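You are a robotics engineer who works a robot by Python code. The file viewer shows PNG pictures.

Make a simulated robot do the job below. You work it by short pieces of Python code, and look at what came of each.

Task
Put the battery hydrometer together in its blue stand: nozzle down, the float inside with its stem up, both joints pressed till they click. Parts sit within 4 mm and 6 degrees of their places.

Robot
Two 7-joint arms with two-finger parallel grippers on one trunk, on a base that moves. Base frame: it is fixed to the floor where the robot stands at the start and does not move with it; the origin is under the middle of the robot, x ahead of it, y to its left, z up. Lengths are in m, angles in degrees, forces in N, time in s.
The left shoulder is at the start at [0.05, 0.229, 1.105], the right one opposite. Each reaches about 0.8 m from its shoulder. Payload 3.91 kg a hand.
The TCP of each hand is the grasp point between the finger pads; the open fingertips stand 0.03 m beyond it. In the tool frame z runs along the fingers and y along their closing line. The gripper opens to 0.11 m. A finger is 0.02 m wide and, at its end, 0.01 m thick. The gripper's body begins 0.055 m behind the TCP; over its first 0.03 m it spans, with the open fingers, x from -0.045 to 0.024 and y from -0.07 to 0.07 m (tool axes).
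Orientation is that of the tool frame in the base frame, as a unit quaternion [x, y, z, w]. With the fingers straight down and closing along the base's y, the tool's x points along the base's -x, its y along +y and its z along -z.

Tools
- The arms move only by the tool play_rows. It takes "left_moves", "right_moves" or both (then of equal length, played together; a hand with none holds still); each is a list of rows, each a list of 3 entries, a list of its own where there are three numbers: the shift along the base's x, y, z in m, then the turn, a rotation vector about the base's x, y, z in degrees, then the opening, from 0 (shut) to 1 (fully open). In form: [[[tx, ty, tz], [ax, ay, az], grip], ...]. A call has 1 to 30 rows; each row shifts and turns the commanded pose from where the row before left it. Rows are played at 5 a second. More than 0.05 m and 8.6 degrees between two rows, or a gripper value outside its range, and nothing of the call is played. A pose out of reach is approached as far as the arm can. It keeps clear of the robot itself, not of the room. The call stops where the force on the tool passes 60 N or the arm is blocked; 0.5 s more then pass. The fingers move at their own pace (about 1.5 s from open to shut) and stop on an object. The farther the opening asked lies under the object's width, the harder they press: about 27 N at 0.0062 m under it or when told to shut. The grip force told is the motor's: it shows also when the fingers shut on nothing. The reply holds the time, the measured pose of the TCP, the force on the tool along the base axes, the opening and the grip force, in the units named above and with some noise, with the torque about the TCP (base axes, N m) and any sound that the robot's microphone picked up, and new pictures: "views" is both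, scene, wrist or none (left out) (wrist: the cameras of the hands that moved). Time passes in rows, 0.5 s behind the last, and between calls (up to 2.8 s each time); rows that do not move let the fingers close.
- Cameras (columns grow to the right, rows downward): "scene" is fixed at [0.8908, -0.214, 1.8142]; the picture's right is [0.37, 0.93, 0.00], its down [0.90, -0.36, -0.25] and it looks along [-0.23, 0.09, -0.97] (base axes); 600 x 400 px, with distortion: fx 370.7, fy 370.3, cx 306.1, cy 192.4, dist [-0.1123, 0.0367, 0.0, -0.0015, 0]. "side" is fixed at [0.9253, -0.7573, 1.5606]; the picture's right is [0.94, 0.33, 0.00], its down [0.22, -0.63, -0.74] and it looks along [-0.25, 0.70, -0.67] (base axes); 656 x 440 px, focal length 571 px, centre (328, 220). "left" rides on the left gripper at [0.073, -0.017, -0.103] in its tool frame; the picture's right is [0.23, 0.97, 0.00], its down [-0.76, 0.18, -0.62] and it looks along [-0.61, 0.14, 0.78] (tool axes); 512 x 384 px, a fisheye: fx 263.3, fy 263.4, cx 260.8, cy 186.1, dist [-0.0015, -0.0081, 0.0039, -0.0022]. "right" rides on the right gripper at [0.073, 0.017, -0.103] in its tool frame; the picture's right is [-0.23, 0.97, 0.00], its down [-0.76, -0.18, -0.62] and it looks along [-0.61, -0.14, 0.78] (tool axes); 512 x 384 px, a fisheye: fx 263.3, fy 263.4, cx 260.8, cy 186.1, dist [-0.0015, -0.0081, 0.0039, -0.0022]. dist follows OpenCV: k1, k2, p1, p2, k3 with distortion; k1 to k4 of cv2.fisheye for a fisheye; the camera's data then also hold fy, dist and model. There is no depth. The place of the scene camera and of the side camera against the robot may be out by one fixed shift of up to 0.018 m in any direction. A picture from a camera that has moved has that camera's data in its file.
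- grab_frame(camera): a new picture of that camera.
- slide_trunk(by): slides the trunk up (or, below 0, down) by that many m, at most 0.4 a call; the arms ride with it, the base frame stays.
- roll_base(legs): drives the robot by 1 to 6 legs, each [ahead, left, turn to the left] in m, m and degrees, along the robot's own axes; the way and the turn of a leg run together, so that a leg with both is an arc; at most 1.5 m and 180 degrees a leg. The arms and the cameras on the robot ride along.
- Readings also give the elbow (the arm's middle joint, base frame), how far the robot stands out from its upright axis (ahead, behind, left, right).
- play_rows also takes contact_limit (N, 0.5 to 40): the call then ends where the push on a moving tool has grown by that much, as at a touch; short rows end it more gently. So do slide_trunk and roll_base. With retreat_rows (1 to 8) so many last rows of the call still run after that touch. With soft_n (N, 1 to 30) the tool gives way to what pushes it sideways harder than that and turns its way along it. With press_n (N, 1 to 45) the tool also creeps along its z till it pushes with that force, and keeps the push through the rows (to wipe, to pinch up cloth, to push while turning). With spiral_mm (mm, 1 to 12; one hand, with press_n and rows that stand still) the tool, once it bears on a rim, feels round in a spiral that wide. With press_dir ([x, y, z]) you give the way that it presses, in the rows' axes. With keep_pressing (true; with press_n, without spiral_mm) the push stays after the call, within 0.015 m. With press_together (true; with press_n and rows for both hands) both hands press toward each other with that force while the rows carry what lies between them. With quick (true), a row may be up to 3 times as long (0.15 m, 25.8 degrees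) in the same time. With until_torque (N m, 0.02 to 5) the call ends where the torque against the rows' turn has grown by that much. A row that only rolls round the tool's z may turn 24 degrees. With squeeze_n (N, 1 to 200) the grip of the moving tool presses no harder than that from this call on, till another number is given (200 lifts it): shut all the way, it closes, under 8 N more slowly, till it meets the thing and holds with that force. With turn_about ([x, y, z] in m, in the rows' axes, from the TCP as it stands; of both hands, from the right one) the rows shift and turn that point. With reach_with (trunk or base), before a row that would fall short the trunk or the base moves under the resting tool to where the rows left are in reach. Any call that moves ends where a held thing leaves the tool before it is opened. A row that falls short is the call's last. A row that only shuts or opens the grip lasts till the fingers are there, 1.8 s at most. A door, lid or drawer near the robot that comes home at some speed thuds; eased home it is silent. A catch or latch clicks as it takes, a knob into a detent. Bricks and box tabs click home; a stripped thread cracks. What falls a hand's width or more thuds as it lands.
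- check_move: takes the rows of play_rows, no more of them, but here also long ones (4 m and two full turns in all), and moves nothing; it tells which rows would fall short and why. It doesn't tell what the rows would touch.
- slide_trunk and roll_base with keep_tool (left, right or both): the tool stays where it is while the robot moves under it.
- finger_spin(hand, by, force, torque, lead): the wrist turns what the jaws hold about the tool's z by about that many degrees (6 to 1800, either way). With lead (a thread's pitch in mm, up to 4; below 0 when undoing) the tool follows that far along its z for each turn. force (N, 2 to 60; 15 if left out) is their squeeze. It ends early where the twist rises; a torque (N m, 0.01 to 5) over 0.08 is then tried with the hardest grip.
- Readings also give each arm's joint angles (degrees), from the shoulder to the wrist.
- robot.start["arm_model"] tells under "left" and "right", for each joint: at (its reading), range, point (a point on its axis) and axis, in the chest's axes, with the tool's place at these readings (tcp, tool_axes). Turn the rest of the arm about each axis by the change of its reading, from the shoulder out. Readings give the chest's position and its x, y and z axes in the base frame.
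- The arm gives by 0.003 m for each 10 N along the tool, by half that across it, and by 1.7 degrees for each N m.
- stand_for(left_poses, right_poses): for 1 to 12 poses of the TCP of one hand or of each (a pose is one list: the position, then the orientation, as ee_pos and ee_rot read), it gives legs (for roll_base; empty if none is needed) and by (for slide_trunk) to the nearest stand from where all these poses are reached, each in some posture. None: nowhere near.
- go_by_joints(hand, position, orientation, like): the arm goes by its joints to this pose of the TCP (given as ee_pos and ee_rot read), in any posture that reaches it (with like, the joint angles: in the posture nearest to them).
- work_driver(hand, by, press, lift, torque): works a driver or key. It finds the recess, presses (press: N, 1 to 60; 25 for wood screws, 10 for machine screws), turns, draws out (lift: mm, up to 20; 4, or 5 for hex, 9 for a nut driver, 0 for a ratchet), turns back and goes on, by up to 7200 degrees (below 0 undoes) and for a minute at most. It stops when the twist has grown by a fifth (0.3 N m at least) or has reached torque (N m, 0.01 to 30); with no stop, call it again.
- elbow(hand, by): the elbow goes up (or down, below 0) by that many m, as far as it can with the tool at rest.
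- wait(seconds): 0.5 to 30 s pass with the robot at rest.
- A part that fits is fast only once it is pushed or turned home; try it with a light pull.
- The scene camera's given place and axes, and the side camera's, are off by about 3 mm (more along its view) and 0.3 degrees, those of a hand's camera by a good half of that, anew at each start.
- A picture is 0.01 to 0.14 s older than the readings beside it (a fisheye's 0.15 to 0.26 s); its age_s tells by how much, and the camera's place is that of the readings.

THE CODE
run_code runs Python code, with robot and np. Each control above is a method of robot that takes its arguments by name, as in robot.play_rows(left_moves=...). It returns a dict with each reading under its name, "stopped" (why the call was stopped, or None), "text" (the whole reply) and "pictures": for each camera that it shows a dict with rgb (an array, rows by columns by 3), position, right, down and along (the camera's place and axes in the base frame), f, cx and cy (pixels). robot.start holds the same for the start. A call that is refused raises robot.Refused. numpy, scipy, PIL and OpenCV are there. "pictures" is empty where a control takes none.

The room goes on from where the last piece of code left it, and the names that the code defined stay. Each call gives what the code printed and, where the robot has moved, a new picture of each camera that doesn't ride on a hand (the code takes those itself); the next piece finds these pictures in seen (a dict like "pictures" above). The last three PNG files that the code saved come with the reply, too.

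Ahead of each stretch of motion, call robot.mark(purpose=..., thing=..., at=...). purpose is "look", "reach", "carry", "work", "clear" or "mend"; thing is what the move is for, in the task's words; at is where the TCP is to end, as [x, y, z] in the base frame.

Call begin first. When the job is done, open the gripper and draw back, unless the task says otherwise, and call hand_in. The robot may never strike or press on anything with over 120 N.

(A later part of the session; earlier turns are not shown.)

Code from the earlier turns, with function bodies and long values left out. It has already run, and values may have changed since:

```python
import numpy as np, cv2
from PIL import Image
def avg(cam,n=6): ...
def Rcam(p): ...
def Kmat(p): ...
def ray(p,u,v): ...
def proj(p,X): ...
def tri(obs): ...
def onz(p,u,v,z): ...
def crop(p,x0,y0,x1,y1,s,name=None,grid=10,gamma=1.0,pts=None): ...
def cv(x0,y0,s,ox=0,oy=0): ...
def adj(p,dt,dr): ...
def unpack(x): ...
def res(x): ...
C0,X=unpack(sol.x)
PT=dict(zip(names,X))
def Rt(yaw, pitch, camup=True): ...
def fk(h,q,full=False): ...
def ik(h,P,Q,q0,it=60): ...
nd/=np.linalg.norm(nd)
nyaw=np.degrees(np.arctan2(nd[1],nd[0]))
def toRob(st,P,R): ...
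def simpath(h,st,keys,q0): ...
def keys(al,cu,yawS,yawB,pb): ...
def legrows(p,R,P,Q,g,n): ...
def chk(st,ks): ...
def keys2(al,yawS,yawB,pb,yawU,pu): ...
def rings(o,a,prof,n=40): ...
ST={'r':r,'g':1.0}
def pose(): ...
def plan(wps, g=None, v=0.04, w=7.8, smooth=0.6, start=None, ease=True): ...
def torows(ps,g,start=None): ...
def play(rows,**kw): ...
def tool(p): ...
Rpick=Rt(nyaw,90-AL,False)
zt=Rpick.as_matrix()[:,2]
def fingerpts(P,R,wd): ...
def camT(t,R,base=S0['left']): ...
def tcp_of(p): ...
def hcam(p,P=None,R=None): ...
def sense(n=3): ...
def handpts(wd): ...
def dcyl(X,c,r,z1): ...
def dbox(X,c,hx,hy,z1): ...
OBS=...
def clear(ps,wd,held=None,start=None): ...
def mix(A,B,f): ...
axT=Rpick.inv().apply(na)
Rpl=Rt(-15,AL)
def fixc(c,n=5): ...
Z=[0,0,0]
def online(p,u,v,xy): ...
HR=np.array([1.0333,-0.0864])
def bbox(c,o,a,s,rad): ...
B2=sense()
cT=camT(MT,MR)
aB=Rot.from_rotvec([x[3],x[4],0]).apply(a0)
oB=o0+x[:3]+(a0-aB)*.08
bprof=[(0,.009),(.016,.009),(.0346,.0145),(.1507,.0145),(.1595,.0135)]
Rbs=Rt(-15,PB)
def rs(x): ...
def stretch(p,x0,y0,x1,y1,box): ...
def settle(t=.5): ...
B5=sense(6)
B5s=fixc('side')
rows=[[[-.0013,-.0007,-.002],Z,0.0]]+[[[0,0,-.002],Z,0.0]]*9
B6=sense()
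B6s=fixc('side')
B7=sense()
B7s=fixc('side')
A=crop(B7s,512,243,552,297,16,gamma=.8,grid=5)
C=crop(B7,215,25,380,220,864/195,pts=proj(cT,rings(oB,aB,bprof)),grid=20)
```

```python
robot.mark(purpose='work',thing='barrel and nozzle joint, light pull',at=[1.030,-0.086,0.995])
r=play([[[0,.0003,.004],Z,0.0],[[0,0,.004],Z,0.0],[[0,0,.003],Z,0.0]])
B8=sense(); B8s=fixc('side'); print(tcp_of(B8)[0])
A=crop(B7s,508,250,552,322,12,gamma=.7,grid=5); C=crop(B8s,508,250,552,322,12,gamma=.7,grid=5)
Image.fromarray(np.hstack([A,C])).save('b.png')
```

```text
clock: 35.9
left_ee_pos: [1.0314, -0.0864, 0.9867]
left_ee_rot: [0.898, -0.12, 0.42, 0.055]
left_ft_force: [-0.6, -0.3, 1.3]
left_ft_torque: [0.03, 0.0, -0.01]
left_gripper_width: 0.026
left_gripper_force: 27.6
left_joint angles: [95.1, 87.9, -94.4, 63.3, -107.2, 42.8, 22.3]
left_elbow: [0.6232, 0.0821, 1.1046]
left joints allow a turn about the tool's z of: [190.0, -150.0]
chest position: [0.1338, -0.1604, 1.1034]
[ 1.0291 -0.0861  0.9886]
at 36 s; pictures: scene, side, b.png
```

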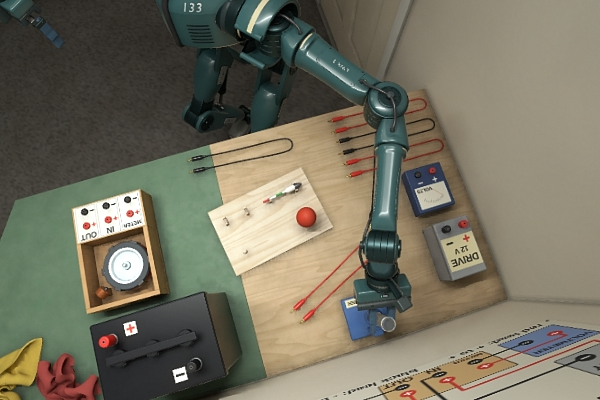

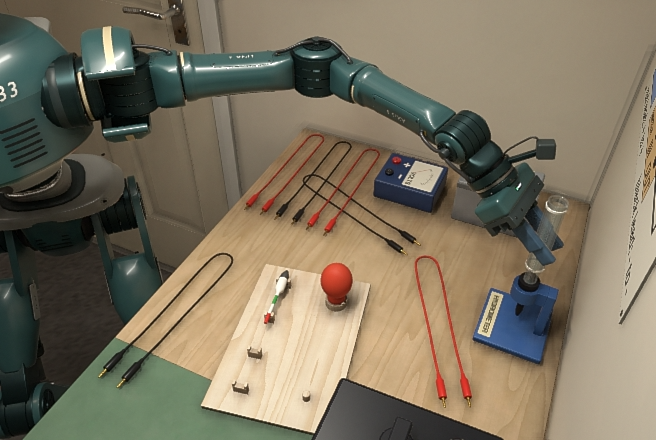

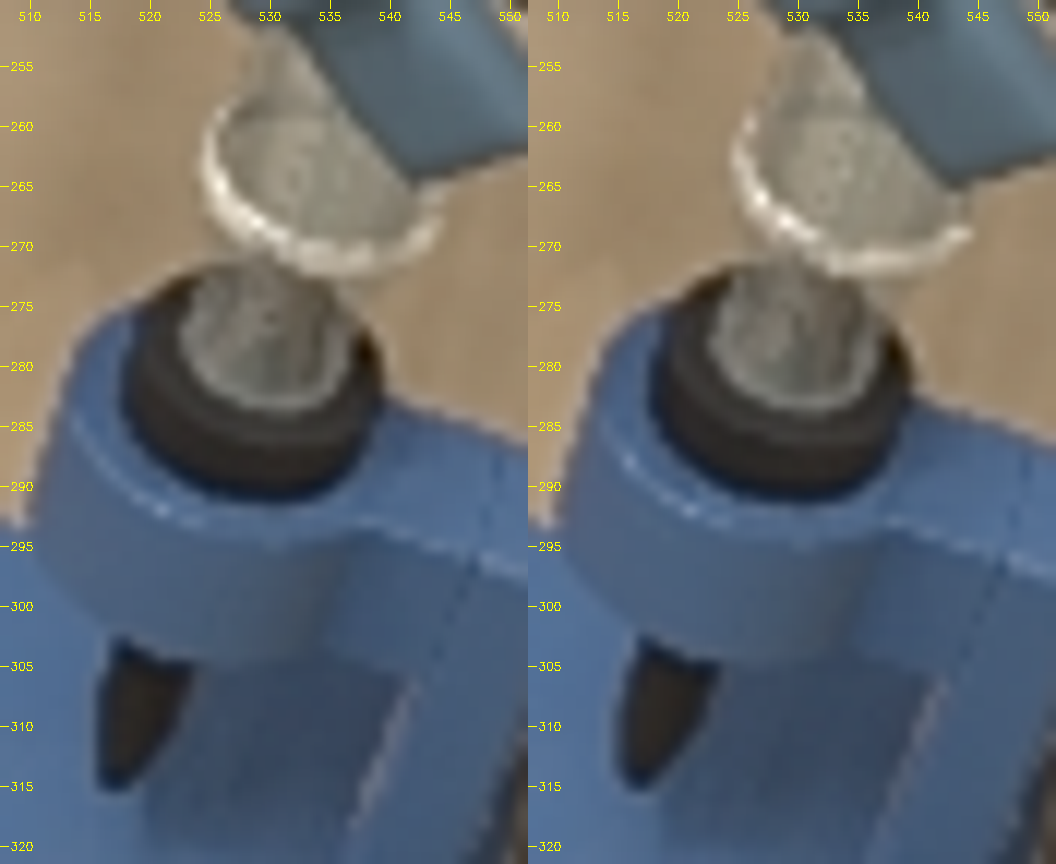

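```python
r=play([[[0,0,.003],Z,0.0],[[0,0,.003],Z,0.0]])
B9=sense(); B9s=fixc('side'); print(tcp_of(B9)[0])
A=crop(B8s,508,250,552,322,12,gamma=.7,grid=5); C=crop(B9s,508,250,552,322,12,gamma=.7,grid=5)
Image.fromarray(np.hstack([A,C])).save('b.png')
```

```text
clock: 36.6
left_ee_pos: [1.0316, -0.0858, 0.992]
left_ee_rot: [0.899, -0.12, 0.418, 0.053]
left_ft_force: [-0.9, -0.3, -1.4]
left_ft_torque: [0.03, 0.03, 0.02]
left_gripper_width: 0.026
left_gripper_force: 27.1
left_joint angles: [95.6, 87.6, -93.8, 62.9, -107.2, 44.0, 21.6]
left_elbow: [0.6197, 0.0835, 1.1079]
left joints allow a turn about the tool's z of: [190.0, -150.0]
chest position: [0.1342, -0.1604, 1.1036]
[ 1.0297 -0.0861  0.9909]
at 37 s; pictures: scene, side, b.png
```

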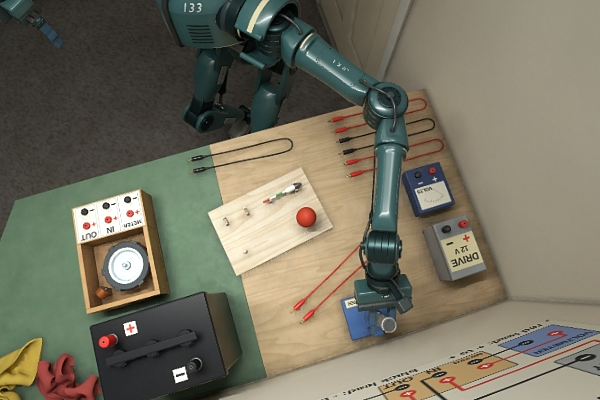

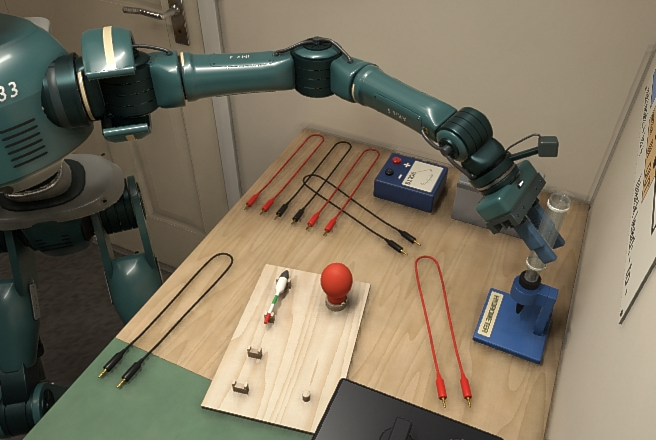

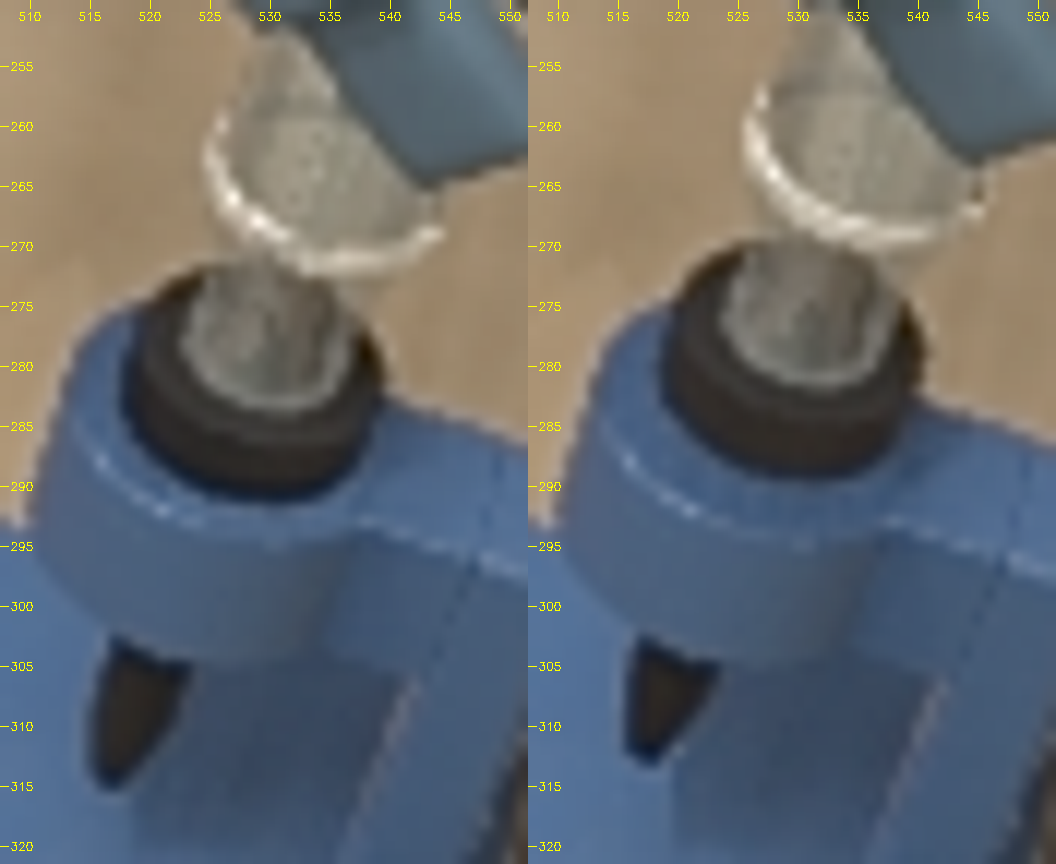

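```python
FS=np.array([0.6433,-0.2382,0.807]); fd=PT['ftip']-PT['stem']; fd[2]=0; fd/=np.linalg.norm(fd); fyaw=np.degrees(np.arctan2(fd[1],fd[0])); print(fyaw,nyaw)
fd=nd.copy()
fprof=[(0,.003),(.02,.003),(.04,.003),(.06,.003),(.078,.008),(.1,.008),(.12,.002)]
fl=np.cross(fd,[0,0,1.])
def boxpts(s0,s1,w0,w1,z0,z1): return np.array([FS+fd*s+fl*w+[0,0,z] for s in(s0,s1) for w in(-w1,-w0,w0,w1) for z in(z0,z1)])
cr=boxpts(.012,.020,.004,.008,-.021,.002)
pts=np.vstack([rings(FS,fd,fprof,16),cr])
A=crop(C0['side'],255,265,300,330,14,pts=proj(C0['side'],pts),grid=5); B=crop(C0['scene'],258,178,304,208,14,pts=proj(C0['scene'],pts),grid=5); C=crop(C0['left'],80,112,126,147,14,pts=proj(C0['left'],pts),grid=5)
Image.fromarray(np.hstack([A,np.vstack([B,C])])).save('a.png')
A=crop(C0['side'],258,305,282,330,28,grid=5); B=crop(C0['scene'],258,190,283,215,28,grid=5)
Image.fromarray(np.hstack([A,B])).save('b.png')
```

```text
95.12107495633103 95.50763770022985
at 37 s; pictures: a.png, b.png
```

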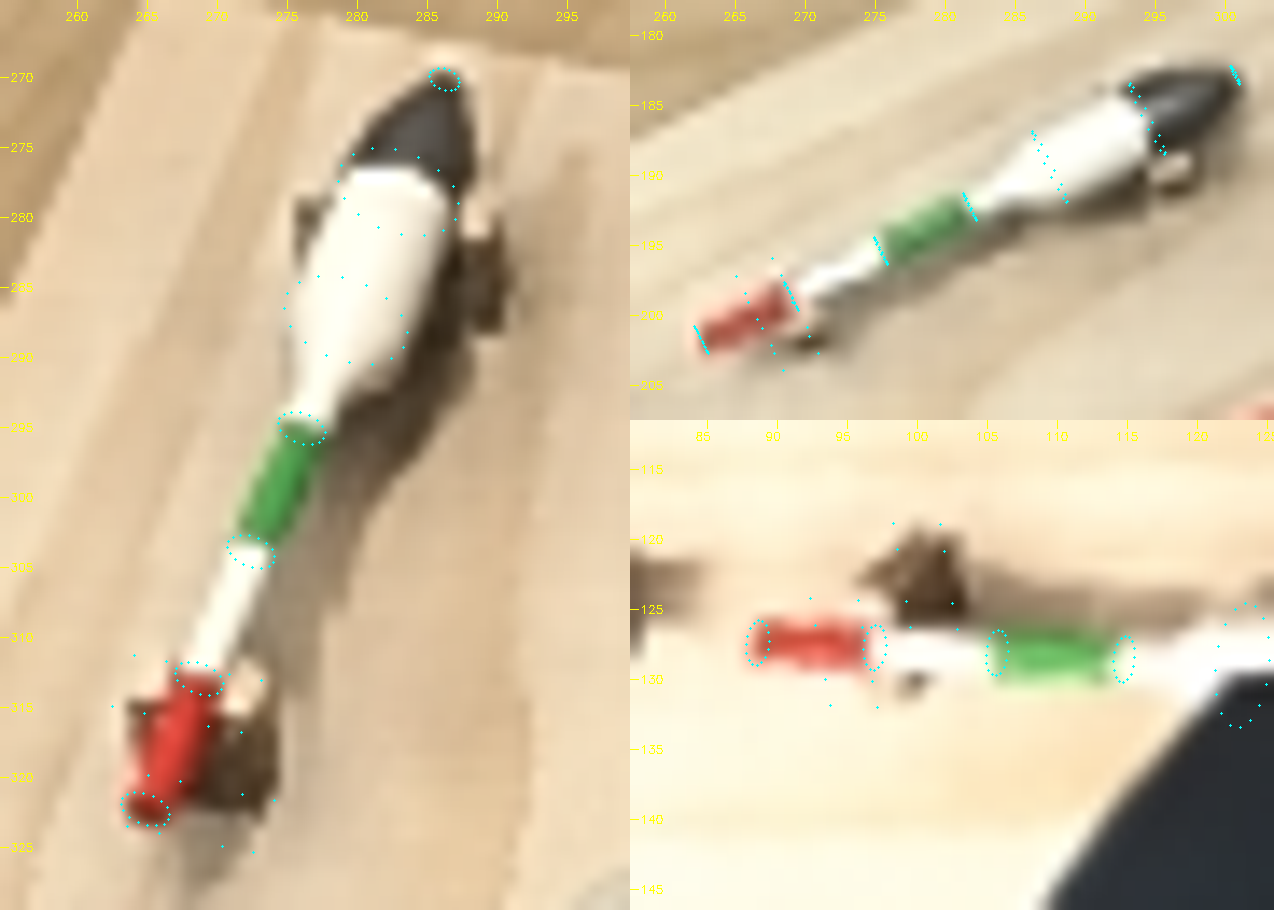

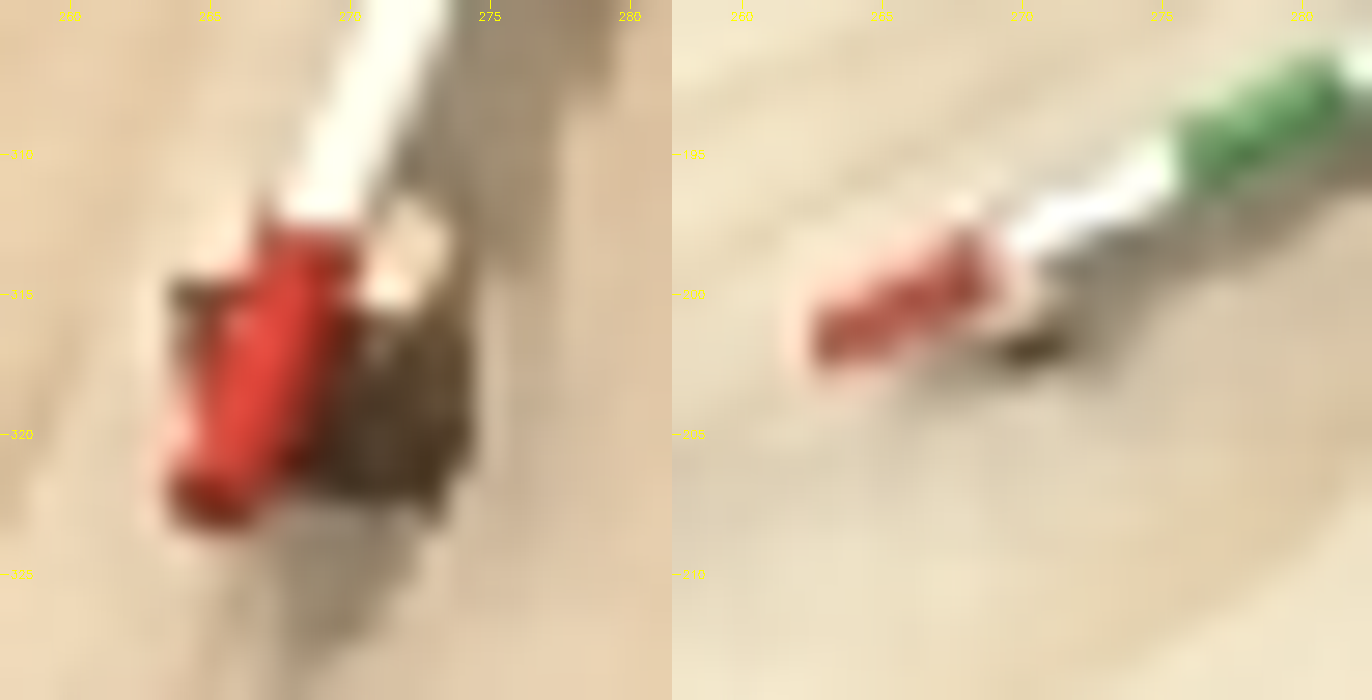

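```python
FG=FS+fd*0.0-0.019*zt; print(FG)
zbs=Rbs.as_matrix()[:,2]
Pc=np.array([1.0305,-0.0861,0.987]); st1=(Pc,Rbs)
OBS['tube']=lambda X:dcyl(X,HR,.016,1.06)
ps1=plan([(Pc-0.065*zbs,Rbs),(np.array([.86,-.10,1.04]),mix(Rbs,Rpick,.22)),(np.array([.69,-.25,.99]),mix(Rbs,Rpick,.85)),(FG-0.10*zt,Rpick),(FG-0.045*zt,Rpick)],start=st1,v=.042)
g=np.interp(np.arange(len(ps1)),[0,4,10,99],[.5,.5,.3,.3])
rows1=torows(ps1,g,st1)
print(len(ps1),clear(ps1,.055,None,st1),robot.check_move(left_moves=rows1)['text'])
robot.mark(purpose='work',thing='barrel and nozzle, back onto the stand',at=[float(x) for x in Pc])
r=play([[[0,0,-.003],Z,0.0],[[0,0,-.0025],Z,0.0]])
robot.mark(purpose='clear',thing='barrel',at=[float(x) for x in Pc])
r=play([[Z,Z,0.5]])
B10=sense(); B10s=fixc('side'); B10c=fixc('scene')
A=crop(B10s,500,180,580,325,6,gamma=.8,grid=10); C=crop(B10,215,25,380,220,870/195,grid=20)
Image.fromarray(np.hstack([A,C[:870]])).save('b.png')
```

```text
[ 0.6442 -0.2477  0.8235]
18 {'bulb': (0.084, 18), 'board': (0.045, 18), 'batt': (0.094, 14), 'box': (0.14, 18), 'wall': (0.056, 1), 'drive': (0.149, 1), 'stand': (0.081, 1), 'nozzle': (0.056, 1), 'tube': (0.01, 2)} every row is in reach
clock: 37.3
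left_ee_pos: [1.0315, -0.0863, 0.9869]
left_ee_rot: [0.898, -0.119, 0.419, 0.054]
left_ft_force: [0.0, -0.2, 1.2]
left_ft_torque: [0.03, -0.01, -0.02]
left_gripper_width: 0.026
left_gripper_force: 27.3
left_joint angles: [94.9, 87.8, -94.1, 63.1, -107.2, 42.9, 22.2]
left_elbow: [0.6235, 0.0831, 1.1052]
left joints allow a turn about the tool's z of: [190.0, -150.0]
chest position: [0.134, -0.1604, 1.1037]
clock: 38.0
left_ee_pos: [1.0323, -0.0863, 0.9857]
left_ee_rot: [0.898, -0.119, 0.419, 0.054]
left_ft_force: [-0.5, 0.3, 0.2]
left_mean force: [-0.2, 0.02, 0.01]
left_ft_torque: [-0.01, 0.02, 0.01]
left_gripper_width: 0.0553
left_gripper_force: 0.1
left_joint angles: [94.8, 87.8, -94.2, 63.2, -107.2, 42.7, 22.3]
left_elbow: [0.6235, 0.0831, 1.1052]
left joints allow a turn about the tool's z of: [190.0, -150.0]
chest position: [0.1342, -0.1604, 1.1036]
at 38 s; pictures: scene, side, b.png
```

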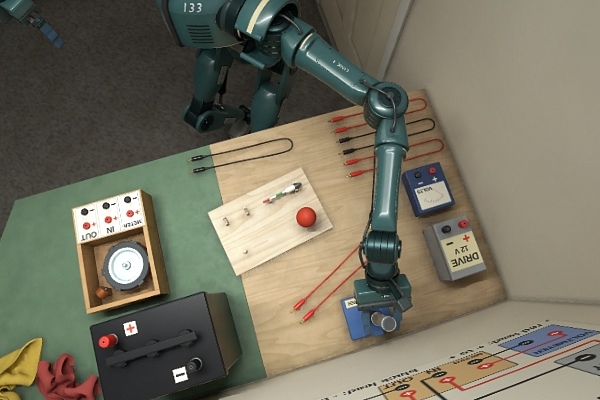

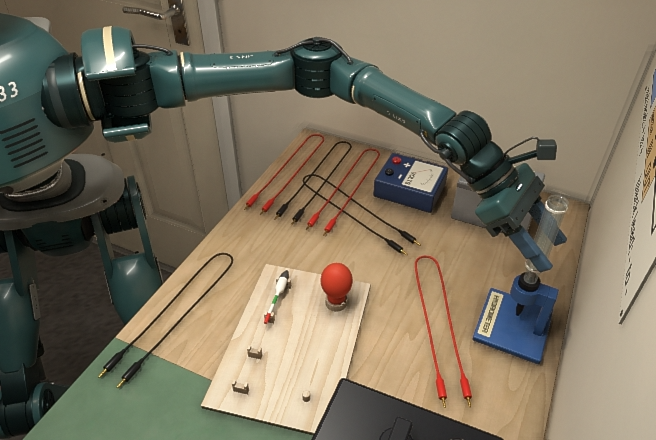

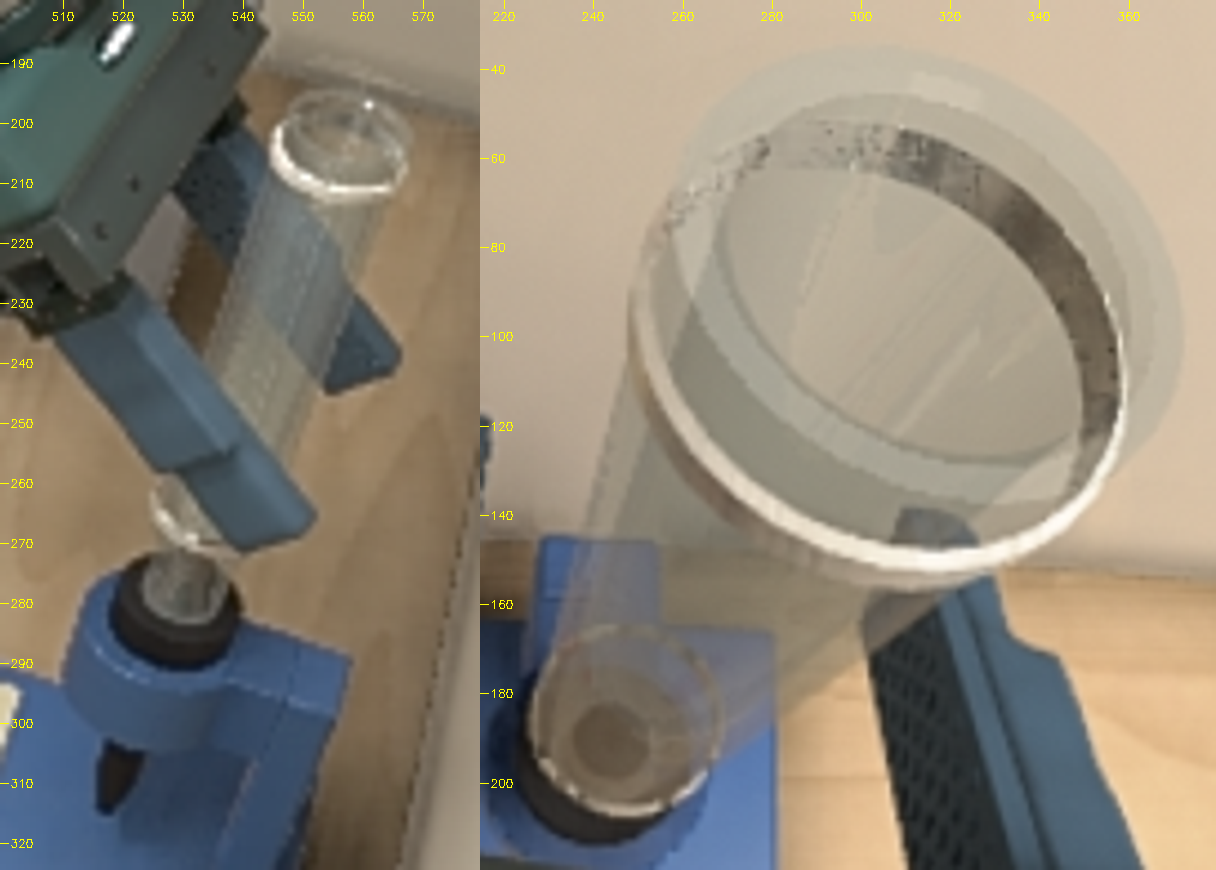

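```python
TOPr=np.array([1.031,-0.0862,0.9865])+Rbs.apply(oB+aB*.1595); print(TOPr)
robot.mark(purpose='reach',thing='float',at=[float(x) for x in FG])
r=play(rows1+[[Z,Z,0.3]])
F1=sense(); F1s=fixc('side'); F1c=fixc('scene'); print(tcp_of(F1)[0],ps1[-1][0],np.degrees((ST['R']*Rpick.inv()).as_rotvec()))
cr=boxpts(.016,.024,.0035,.0075,-.021,.0015)
pts=np.vstack([rings(FS,fd,fprof,16),cr])
crop(F1,190,80,320,215,8,'a.png',pts=proj(hcam(F1,ST['P'],ST['R']),pts),grid=10)
A=crop(F1s,505,185,580,320,7,gamma=.9); B=crop(F1c,362,302,402,337,15,gamma=.8,grid=5)
Image.fromarray(np.hstack([A,np.vstack([B,np.zeros((A.shape[0]-B.shape[0],B.shape[1],3),np.uint8)])])).save('b.png')
```

```text
[ 1.0333 -0.0865  1.0632]
clock: 42.0
left_ee_pos: [0.6472, -0.2715, 0.8615]
left_ee_rot: [0.715, -0.649, -0.19, -0.175]
left_ft_force: [-0.2, 0.2, 0.2]
left_ft_torque: [0.01, -0.01, 0.0]
left_gripper_width: 0.0325
left_gripper_force: 0.0
left_joint angles: [96.2, 56.2, -112.4, 97.4, -83.6, 102.1, 10.3]
left_elbow: [0.66, -0.0785, 1.1148]
left joints allow a turn about the tool's z of: [180.0, -160.0]
chest position: [0.134, -0.1597, 1.1019]
[ 0.6465 -0.2711  0.8608] [ 0.6464 -0.2701  0.8624] [ 0.0493 -0.2077 -0.0606]
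at 42 s; pictures: scene, side, a.png, b.png
```

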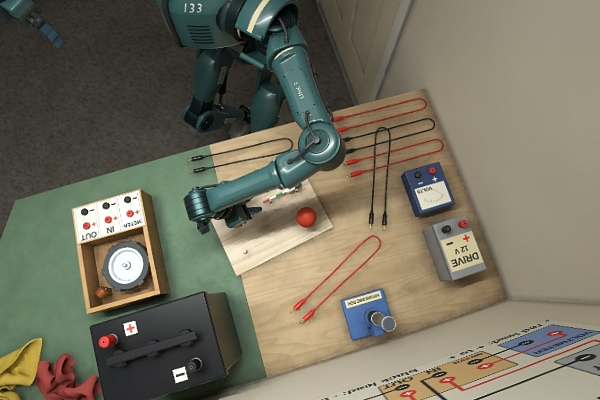

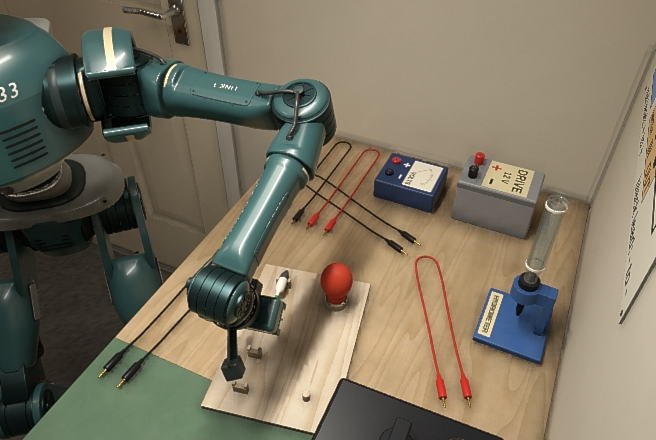

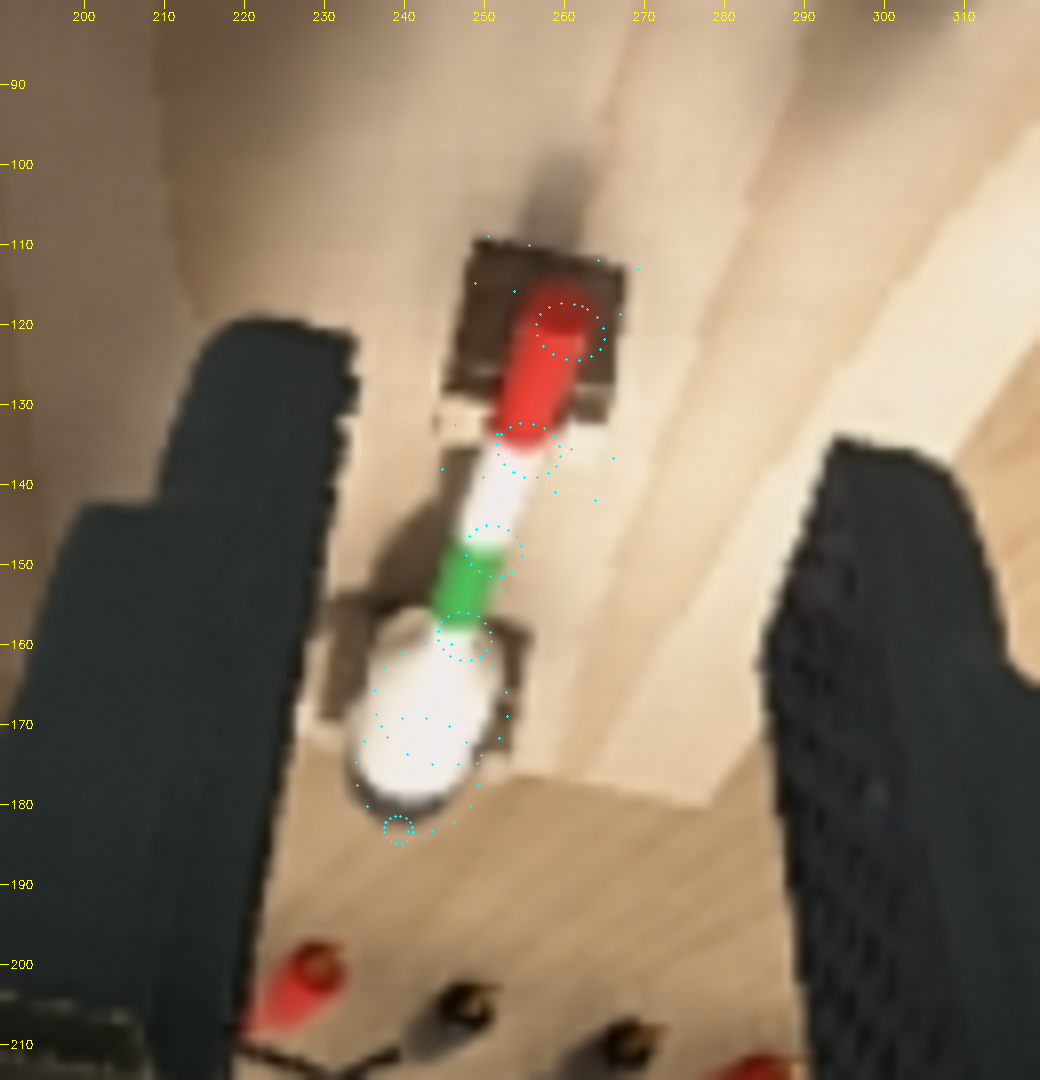

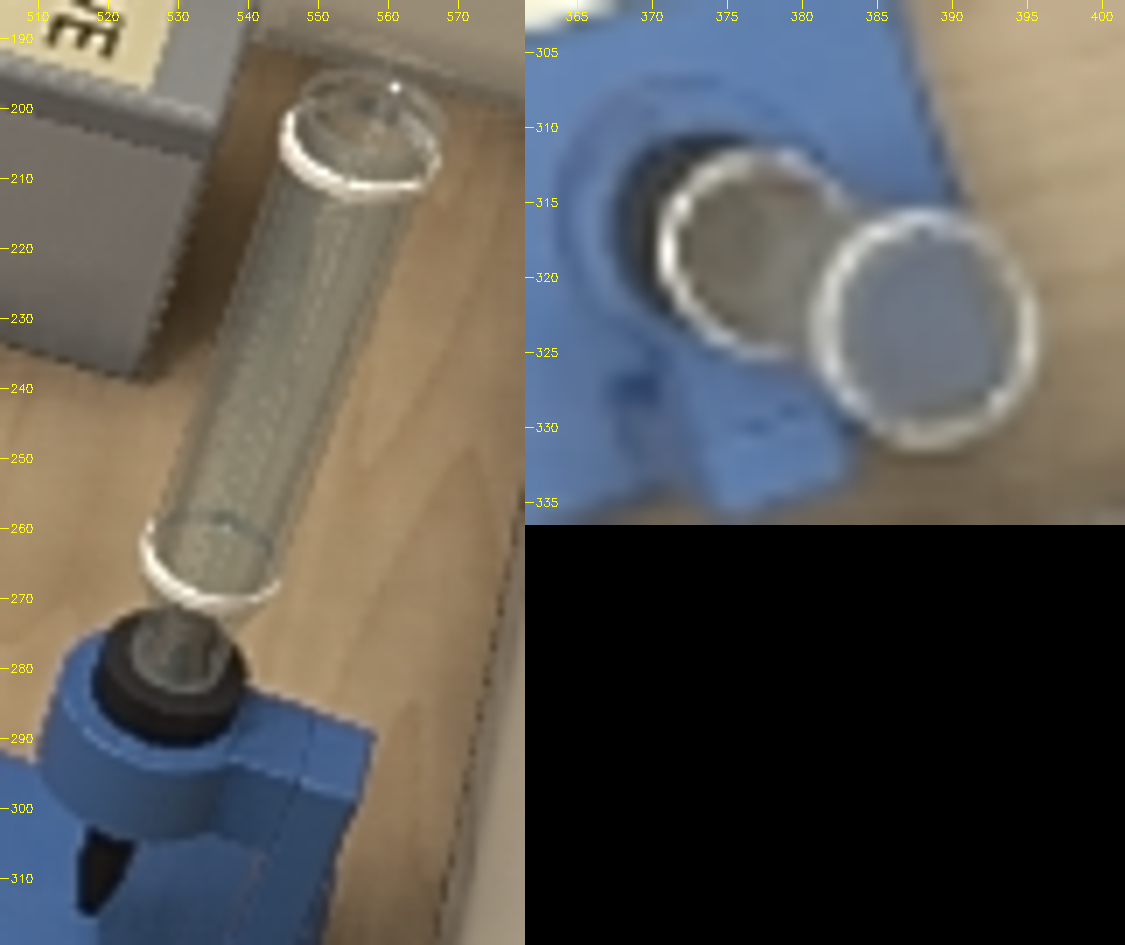

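```python
FG=FS+[.0007,0,-.002]-0.019*zt
st=(ST['P'],Rpick); PF1=ST['P'].copy(); RF1=ST['R']
ps=plan([(FG,Rpick)],v=0.016,start=st)
r=play(torows(ps,0.22,st)+[[Z,Z,0.22]])
F2p=sense(); print(tcp_of(F2p)[0],FG)
crop(F2p,200,100,320,225,8,'a.png',pts=proj(hcam(F2p,ST['P'],ST['R']),pts),grid=10,gamma=.7)
```

```text
clock: 43.5
left_ee_pos: [0.645, -0.2471, 0.823]
left_ee_rot: [0.715, -0.649, -0.19, -0.175]
left_ft_force: [0.8, -0.4, 0.0]
left_ft_torque: [0.0, 0.01, 0.01]
left_gripper_width: 0.0245
left_gripper_force: 0.0
left_joint angles: [92.3, 58.8, -115.0, 99.5, -87.4, 96.6, 10.4]
left_elbow: [0.6641, -0.0647, 1.1023]
left joints allow a turn about the tool's z of: [180.0, -160.0]
chest position: [0.1346, -0.1604, 1.1051]
[ 0.6458 -0.2457  0.8233] [ 0.6449 -0.2477  0.8215]
at 44 s; pictures: scene, side, a.png
```

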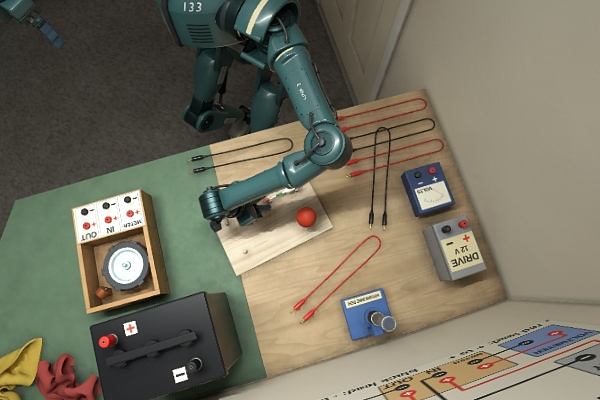

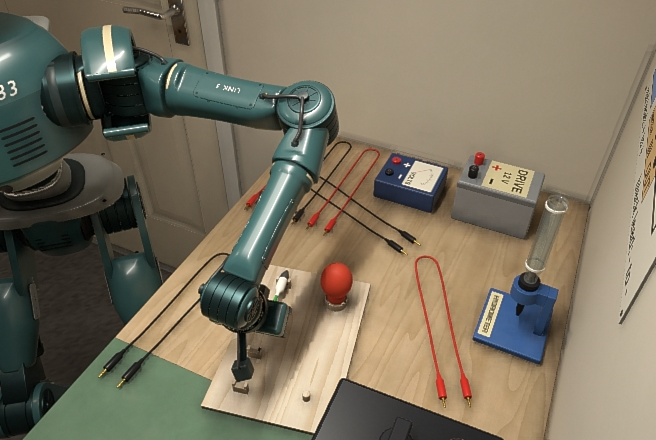

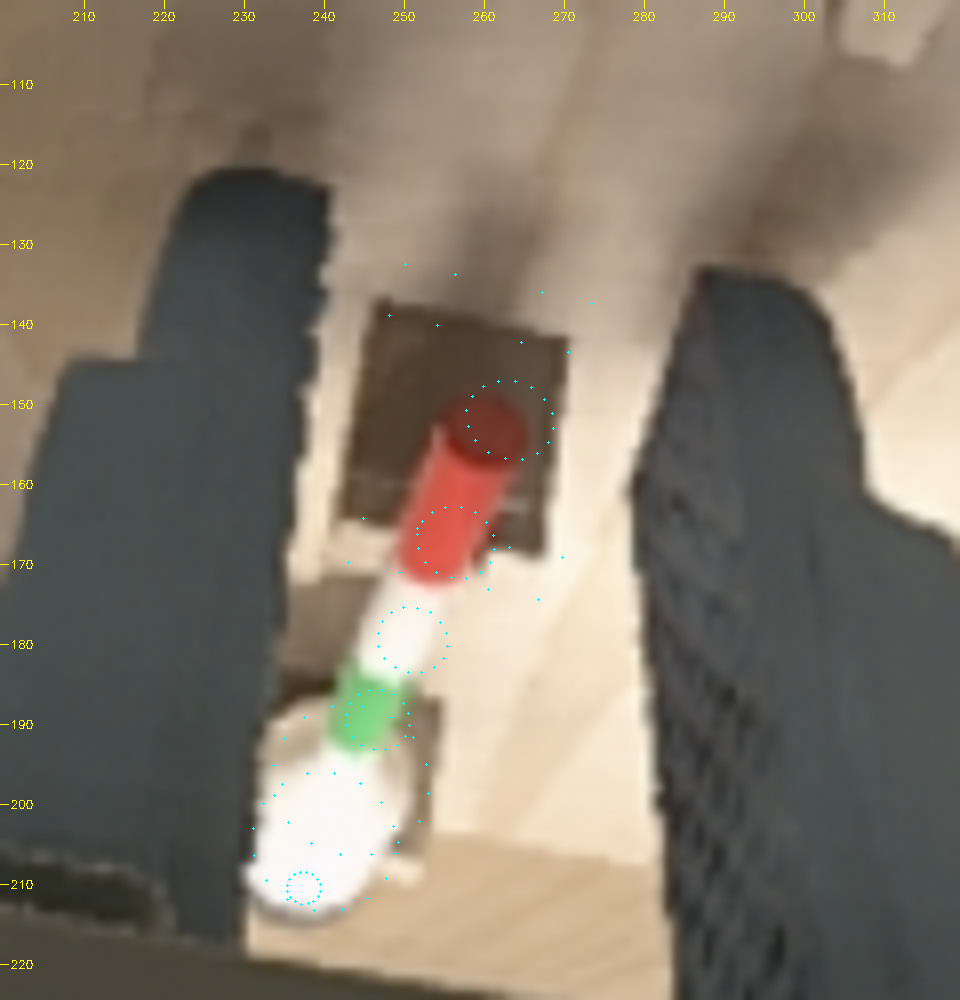

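```python
c1=hcam(F1,PF1,RF1)
for nm,P2 in(('cmd',FG),('read',ST['P'])):
    c2=hcam(F2p,P2,ST['R']); print(nm)
    for n,a,b in[('stem end',(259.5,118.3),(260.2,153.6)),('base l',(248.7,109.4),(246.5,136.8)),('base r',(267.6,113.2),(270.7,141.6)),('top l',(244.8,128.6),(241.2,164.0)),('top r',(265.2,132.6),(267.2,169.2))]:
        X,e=tri([(c1,*a),(c2,*b)]); d=X-FS; print(' ',n,'s,w,z',np.round([d@fd*1000,d@fl*1000,d[2]*1000],1),'tool',np.round(ST['R'].inv().apply(X-P2)*1000,1),e)
    for x in(-.0095,.0095):
        d=P2+ST['R'].apply([x,0,.03])-FS; print('  corner',np.round([d@fd*1000,d@fl*1000,d[2]*1000],1))
```

```text
cmd
  stem end s,w,z [-5.9  1.6  2.4] tool [ 2.9 -0.9 12.3] [np.float64(0.1), np.float64(0.1)]
  base l s,w,z [ 12.4   8.9 -17.5] tool [-3.  -8.1 38.6] [np.float64(0.1), np.float64(0.1)]
  base r s,w,z [ 10.7  -5.8 -16.4] tool [-2.1  6.6 36.9] [np.float64(0.3), np.float64(0.3)]
  top l s,w,z [8.9 9.4 3. ] tool [-10.3  -8.7  19.2] [np.float64(0.0), np.float64(0.0)]
  top r s,w,z [ 7.2 -5.2  3.9] tool [-9.3  6.  17.5] [np.float64(0.1), np.float64(0.1)]
  corner [13.7  0.8 -6.8]
  corner [ -2.8   0.8 -16.3]
read
  stem end s,w,z [-16.9   3.3  10.7] tool [10.1 -2.   0.4] [np.float64(0.4), np.float64(0.4)]
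  base l s,w,z [-2.3 10.1 -5.8] tool [ 5.8 -8.7 22.1] [np.float64(0.3), np.float64(0.3)]
  base r s,w,z [-1.8 -3.4 -6.4] tool [ 5.6  4.8 22.8] [np.float64(0.3), np.float64(0.3)]
  top l s,w,z [-3.1 10.4 11.1] tool [-2. -9.  7.] [np.float64(0.4), np.float64(0.4)]
  top r s,w,z [-3.4 -3.2 11.2] tool [-1.9  4.5  6.7] [np.float64(0.5), np.float64(0.5)]
  corner [14.9  1.4 -5.1]
  corner [ -1.6   1.4 -14.6]
at 44 s; pictures: none, as the robot has not moved
```

```python
r=play([[[.0009,.0001,0],Z,0.0],[Z,Z,0.0],[Z,Z,0.0]])
F3=sense(); print(tcp_of(F3)[0],FG)
crop(F3,200,100,320,225,8,'a.png',grid=10,gamma=.7)
```

```text
clock: 44.7
left_ee_pos: [0.646, -0.2463, 0.8225]
left_ee_rot: [0.715, -0.649, -0.19, -0.175]
left_ft_force: [-0.1, -1.0, 1.5]
left_mean force: [-0.01, -0.55, 2.26]
left_ft_torque: [0.02, 0.01, -0.01]
left_gripper_width: 0.0046
left_gripper_force: 26.9
left_joint angles: [92.3, 58.8, -115.1, 99.5, -87.5, 96.6, 10.3]
left_elbow: [0.6641, -0.0647, 1.1023]
left joints allow a turn about the tool's z of: [180.0, -160.0]
chest position: [0.1344, -0.1604, 1.1051]
[ 0.6451 -0.246   0.8223] [ 0.6449 -0.2477  0.8215]
at 45 s; pictures: scene, side, a.png
```

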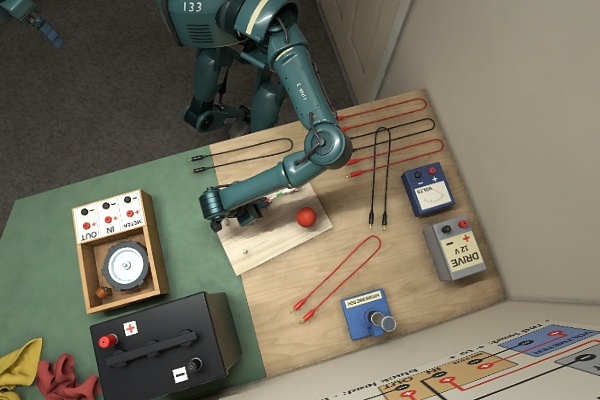

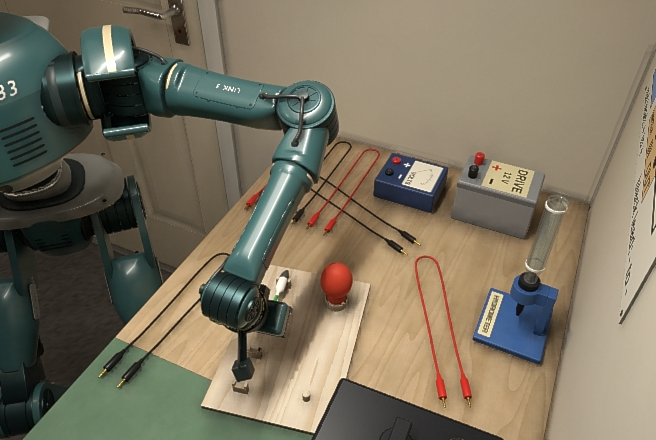

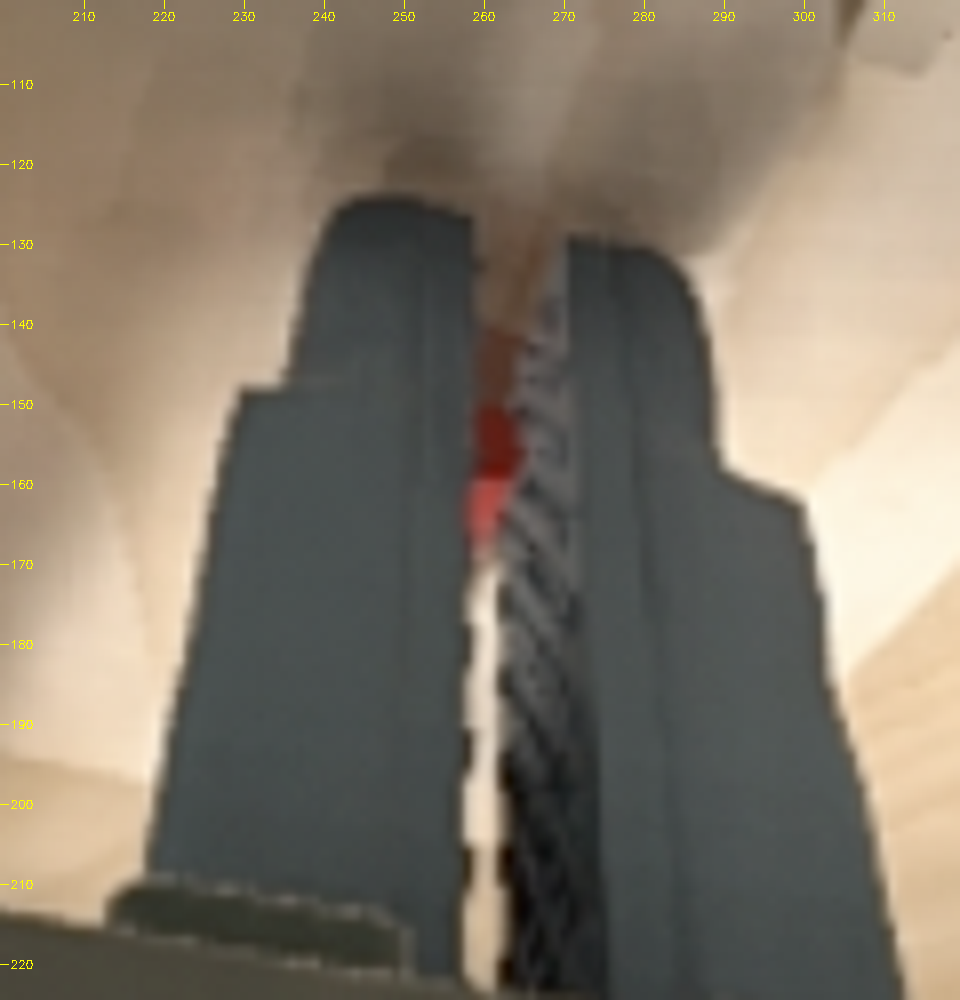

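```python
Pf=np.array([0.6456,-0.2465,0.8222]); sT=np.array([-.0005,0,.0180]); fT=-axT
Pfo=np.r_[TOPr[:2],TOPr[2]+.015]-Rpl.apply(sT+fT*.12); print(Pfo)
st2=(Pf+[0,0,.022],Rpick)
ps=plan([(Pf+[0,0,.06],Rpick),(np.array([.665,-.235,.97]),mix(Rpick,Rpl,.15)),(np.array([.82,-.15,1.16]),mix(Rpick,Rpl,.70)),(Pfo+[-.04,0,.018],Rpl),(Pfo+[0,0,.008],Rpl),(Pfo,Rpl)],start=st2,v=.038,w=7)
rows=[[[0,0,.008],Z,0.0],[[0,0,.014],Z,0.0]]+torows(ps,0.0,st2)+[[Z,Z,0.0]]
heldF=rings(sT,fT,fprof,8)
cl=clear(ps,.005,heldF,st2); ck=robot.check_move(left_moves=rows)['text']; print(len(rows),cl,ck)
assert ck.startswith('every') and min(v[0] for v in cl.values())>.012
robot.mark(purpose='carry',thing='float',at=[float(x) for x in Pfo-[0,0,.118]])
r=play(rows)
F4=sense(); F4s=fixc('side'); F4c=fixc('scene'); print(tcp_of(F4)[0],Pfo,np.degrees((ST['R']*Rpl.inv()).as_rotvec()))
pts=np.vstack([ST['P']+ST['R'].apply(rings(sT,fT,fprof,12)),rings(TOPr,[0,0,1],[(0,.0135)])])
A=crop(F4s,535,85,615,225,7,pts=proj(F4s,pts)); B=crop(F4c,370,300,430,350,10,pts=proj(F4c,pts),gamma=.8); C=crop(F4,190,110,340,230,4,gamma=.7,pts=proj(hcam(F4,ST['P'],ST['R']),pts))
Image.fromarray(np.hstack([A,np.vstack([B,C])])).save('a.png')
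```

```text
[ 1.0185 -0.0826  1.2076]
23 {'bulb': (0.06, 3), 'board': (0.035, 1), 'batt': (0.121, 4), 'box': (0.158, 1), 'wall': (0.065, 20), 'drive': (0.263, 20), 'stand': (0.193, 20), 'nozzle': (0.164, 20), 'tube': (0.018, 20)} every row is in reach
clock: 49.5
left_ee_pos: [1.0195, -0.0818, 1.2061]
left_ee_rot: [0.859, -0.112, 0.496, 0.064]
left_ft_force: [0.0, 0.1, 0.7]
left_ft_torque: [0.0, 0.0, -0.02]
left_gripper_width: 0.0046
left_gripper_force: 26.6
left_joint angles: [123.8, 82.1, -87.4, 60.5, -118.5, 64.5, 12.6]
left_elbow: [0.6311, 0.0642, 1.1424]
left joints allow a turn about the tool's z of: [180.0, -160.0]
chest position: [0.1342, -0.1598, 1.1068]
[ 1.0189 -0.0801  1.2063] [ 1.0185 -0.0826  1.2076] [-0.0481  0.151   0.0708]
at 49 s; pictures: scene, side, a.png
```

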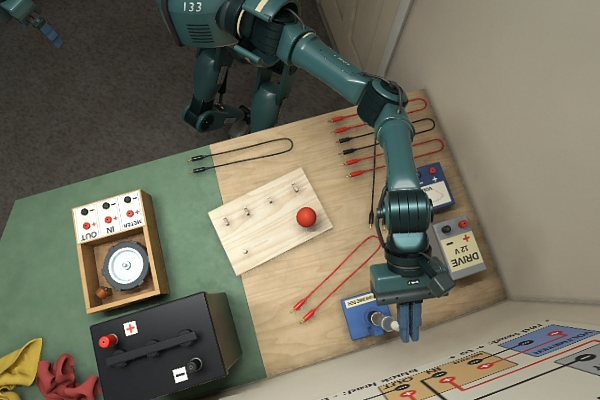

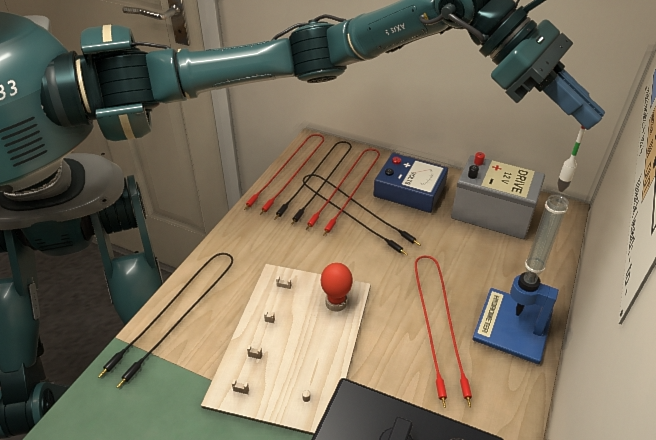

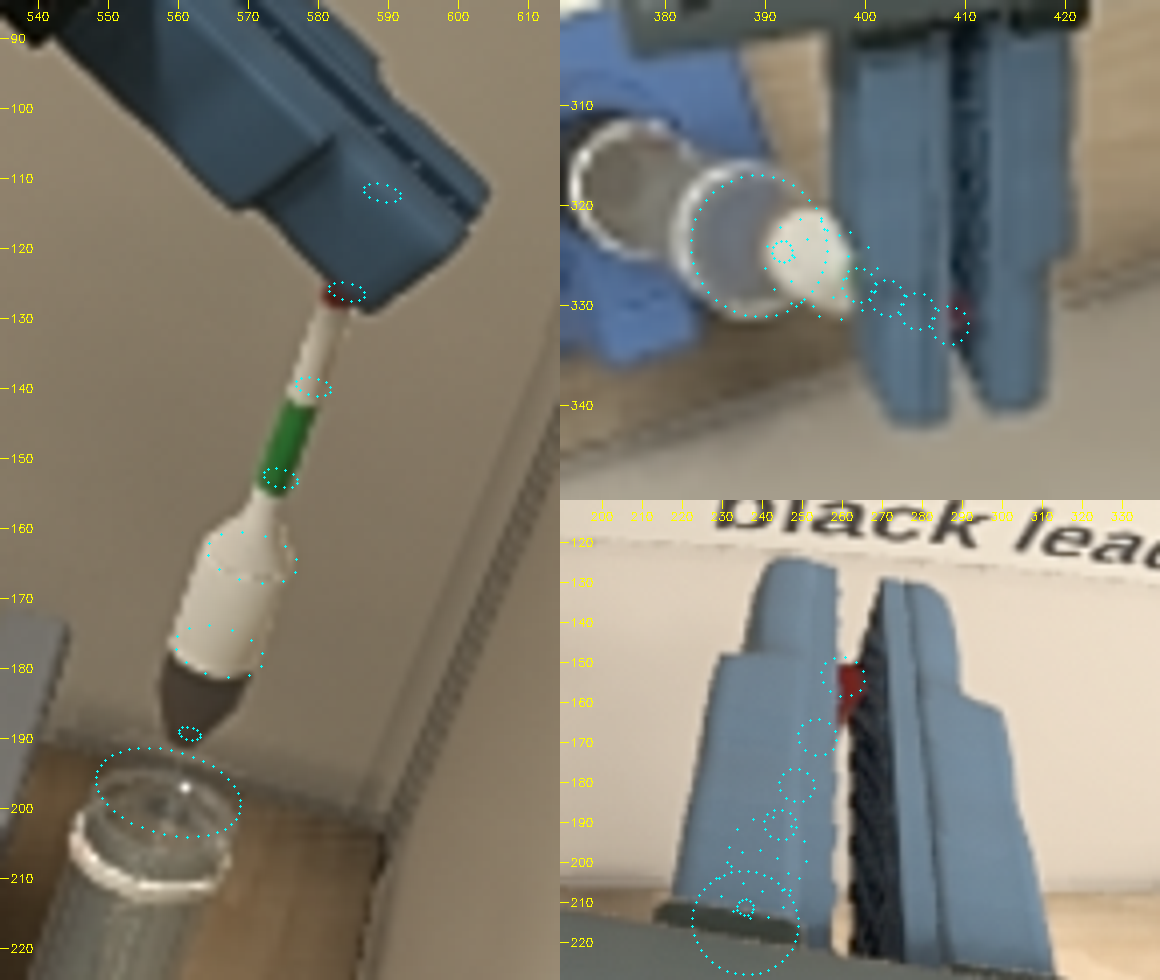

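```python
TOPf,e=tri([(F1s,557.5,200.8),(F1c,388.7,323.6)]); print('mouth',TOPf,e)
Fb,e=tri([(F4s,565.0,178.3),(F4c,393.7,324.5)]); print('body',Fb,e, 'by readings',ST['P']+ST['R'].apply(sT+fT*.099))
print('tip',onz(F4s,560.7,190.3,Fb[2]-.021),'stem red/white',onz(F4s,582.5,127.3,Fb[2]+.079))
pts=np.vstack([rings(Fb+[0,0,.099],[0,0,-1],fprof,16),rings(TOPf,[0,0,-1],[(0,.0135),(.0088,.0145),(.125,.0145)])])
A=crop(F4s,538,145,592,220,12,pts=proj(F4s,pts)); B=crop(F4c,368,306,415,342,14,pts=proj(F4c,pts),gamma=1)
Image.fromarray(np.hstack([A,np.vstack([B,np.zeros((A.shape[0]-B.shape[0],B.shape[1],3),np.uint8)])])).save('a.png')
```

```text
mouth [ 1.0332 -0.0865  1.0574] [np.float64(0.3), np.float64(0.3)]
body [ 1.0325 -0.0845  1.0948] [np.float64(0.7), np.float64(0.7)] by readings [ 1.0338 -0.085   1.0977]
tip [ 1.0333 -0.0838  1.0738] stem red/white [ 1.033  -0.0833  1.1738]
at 49 s; pictures: a.png
```

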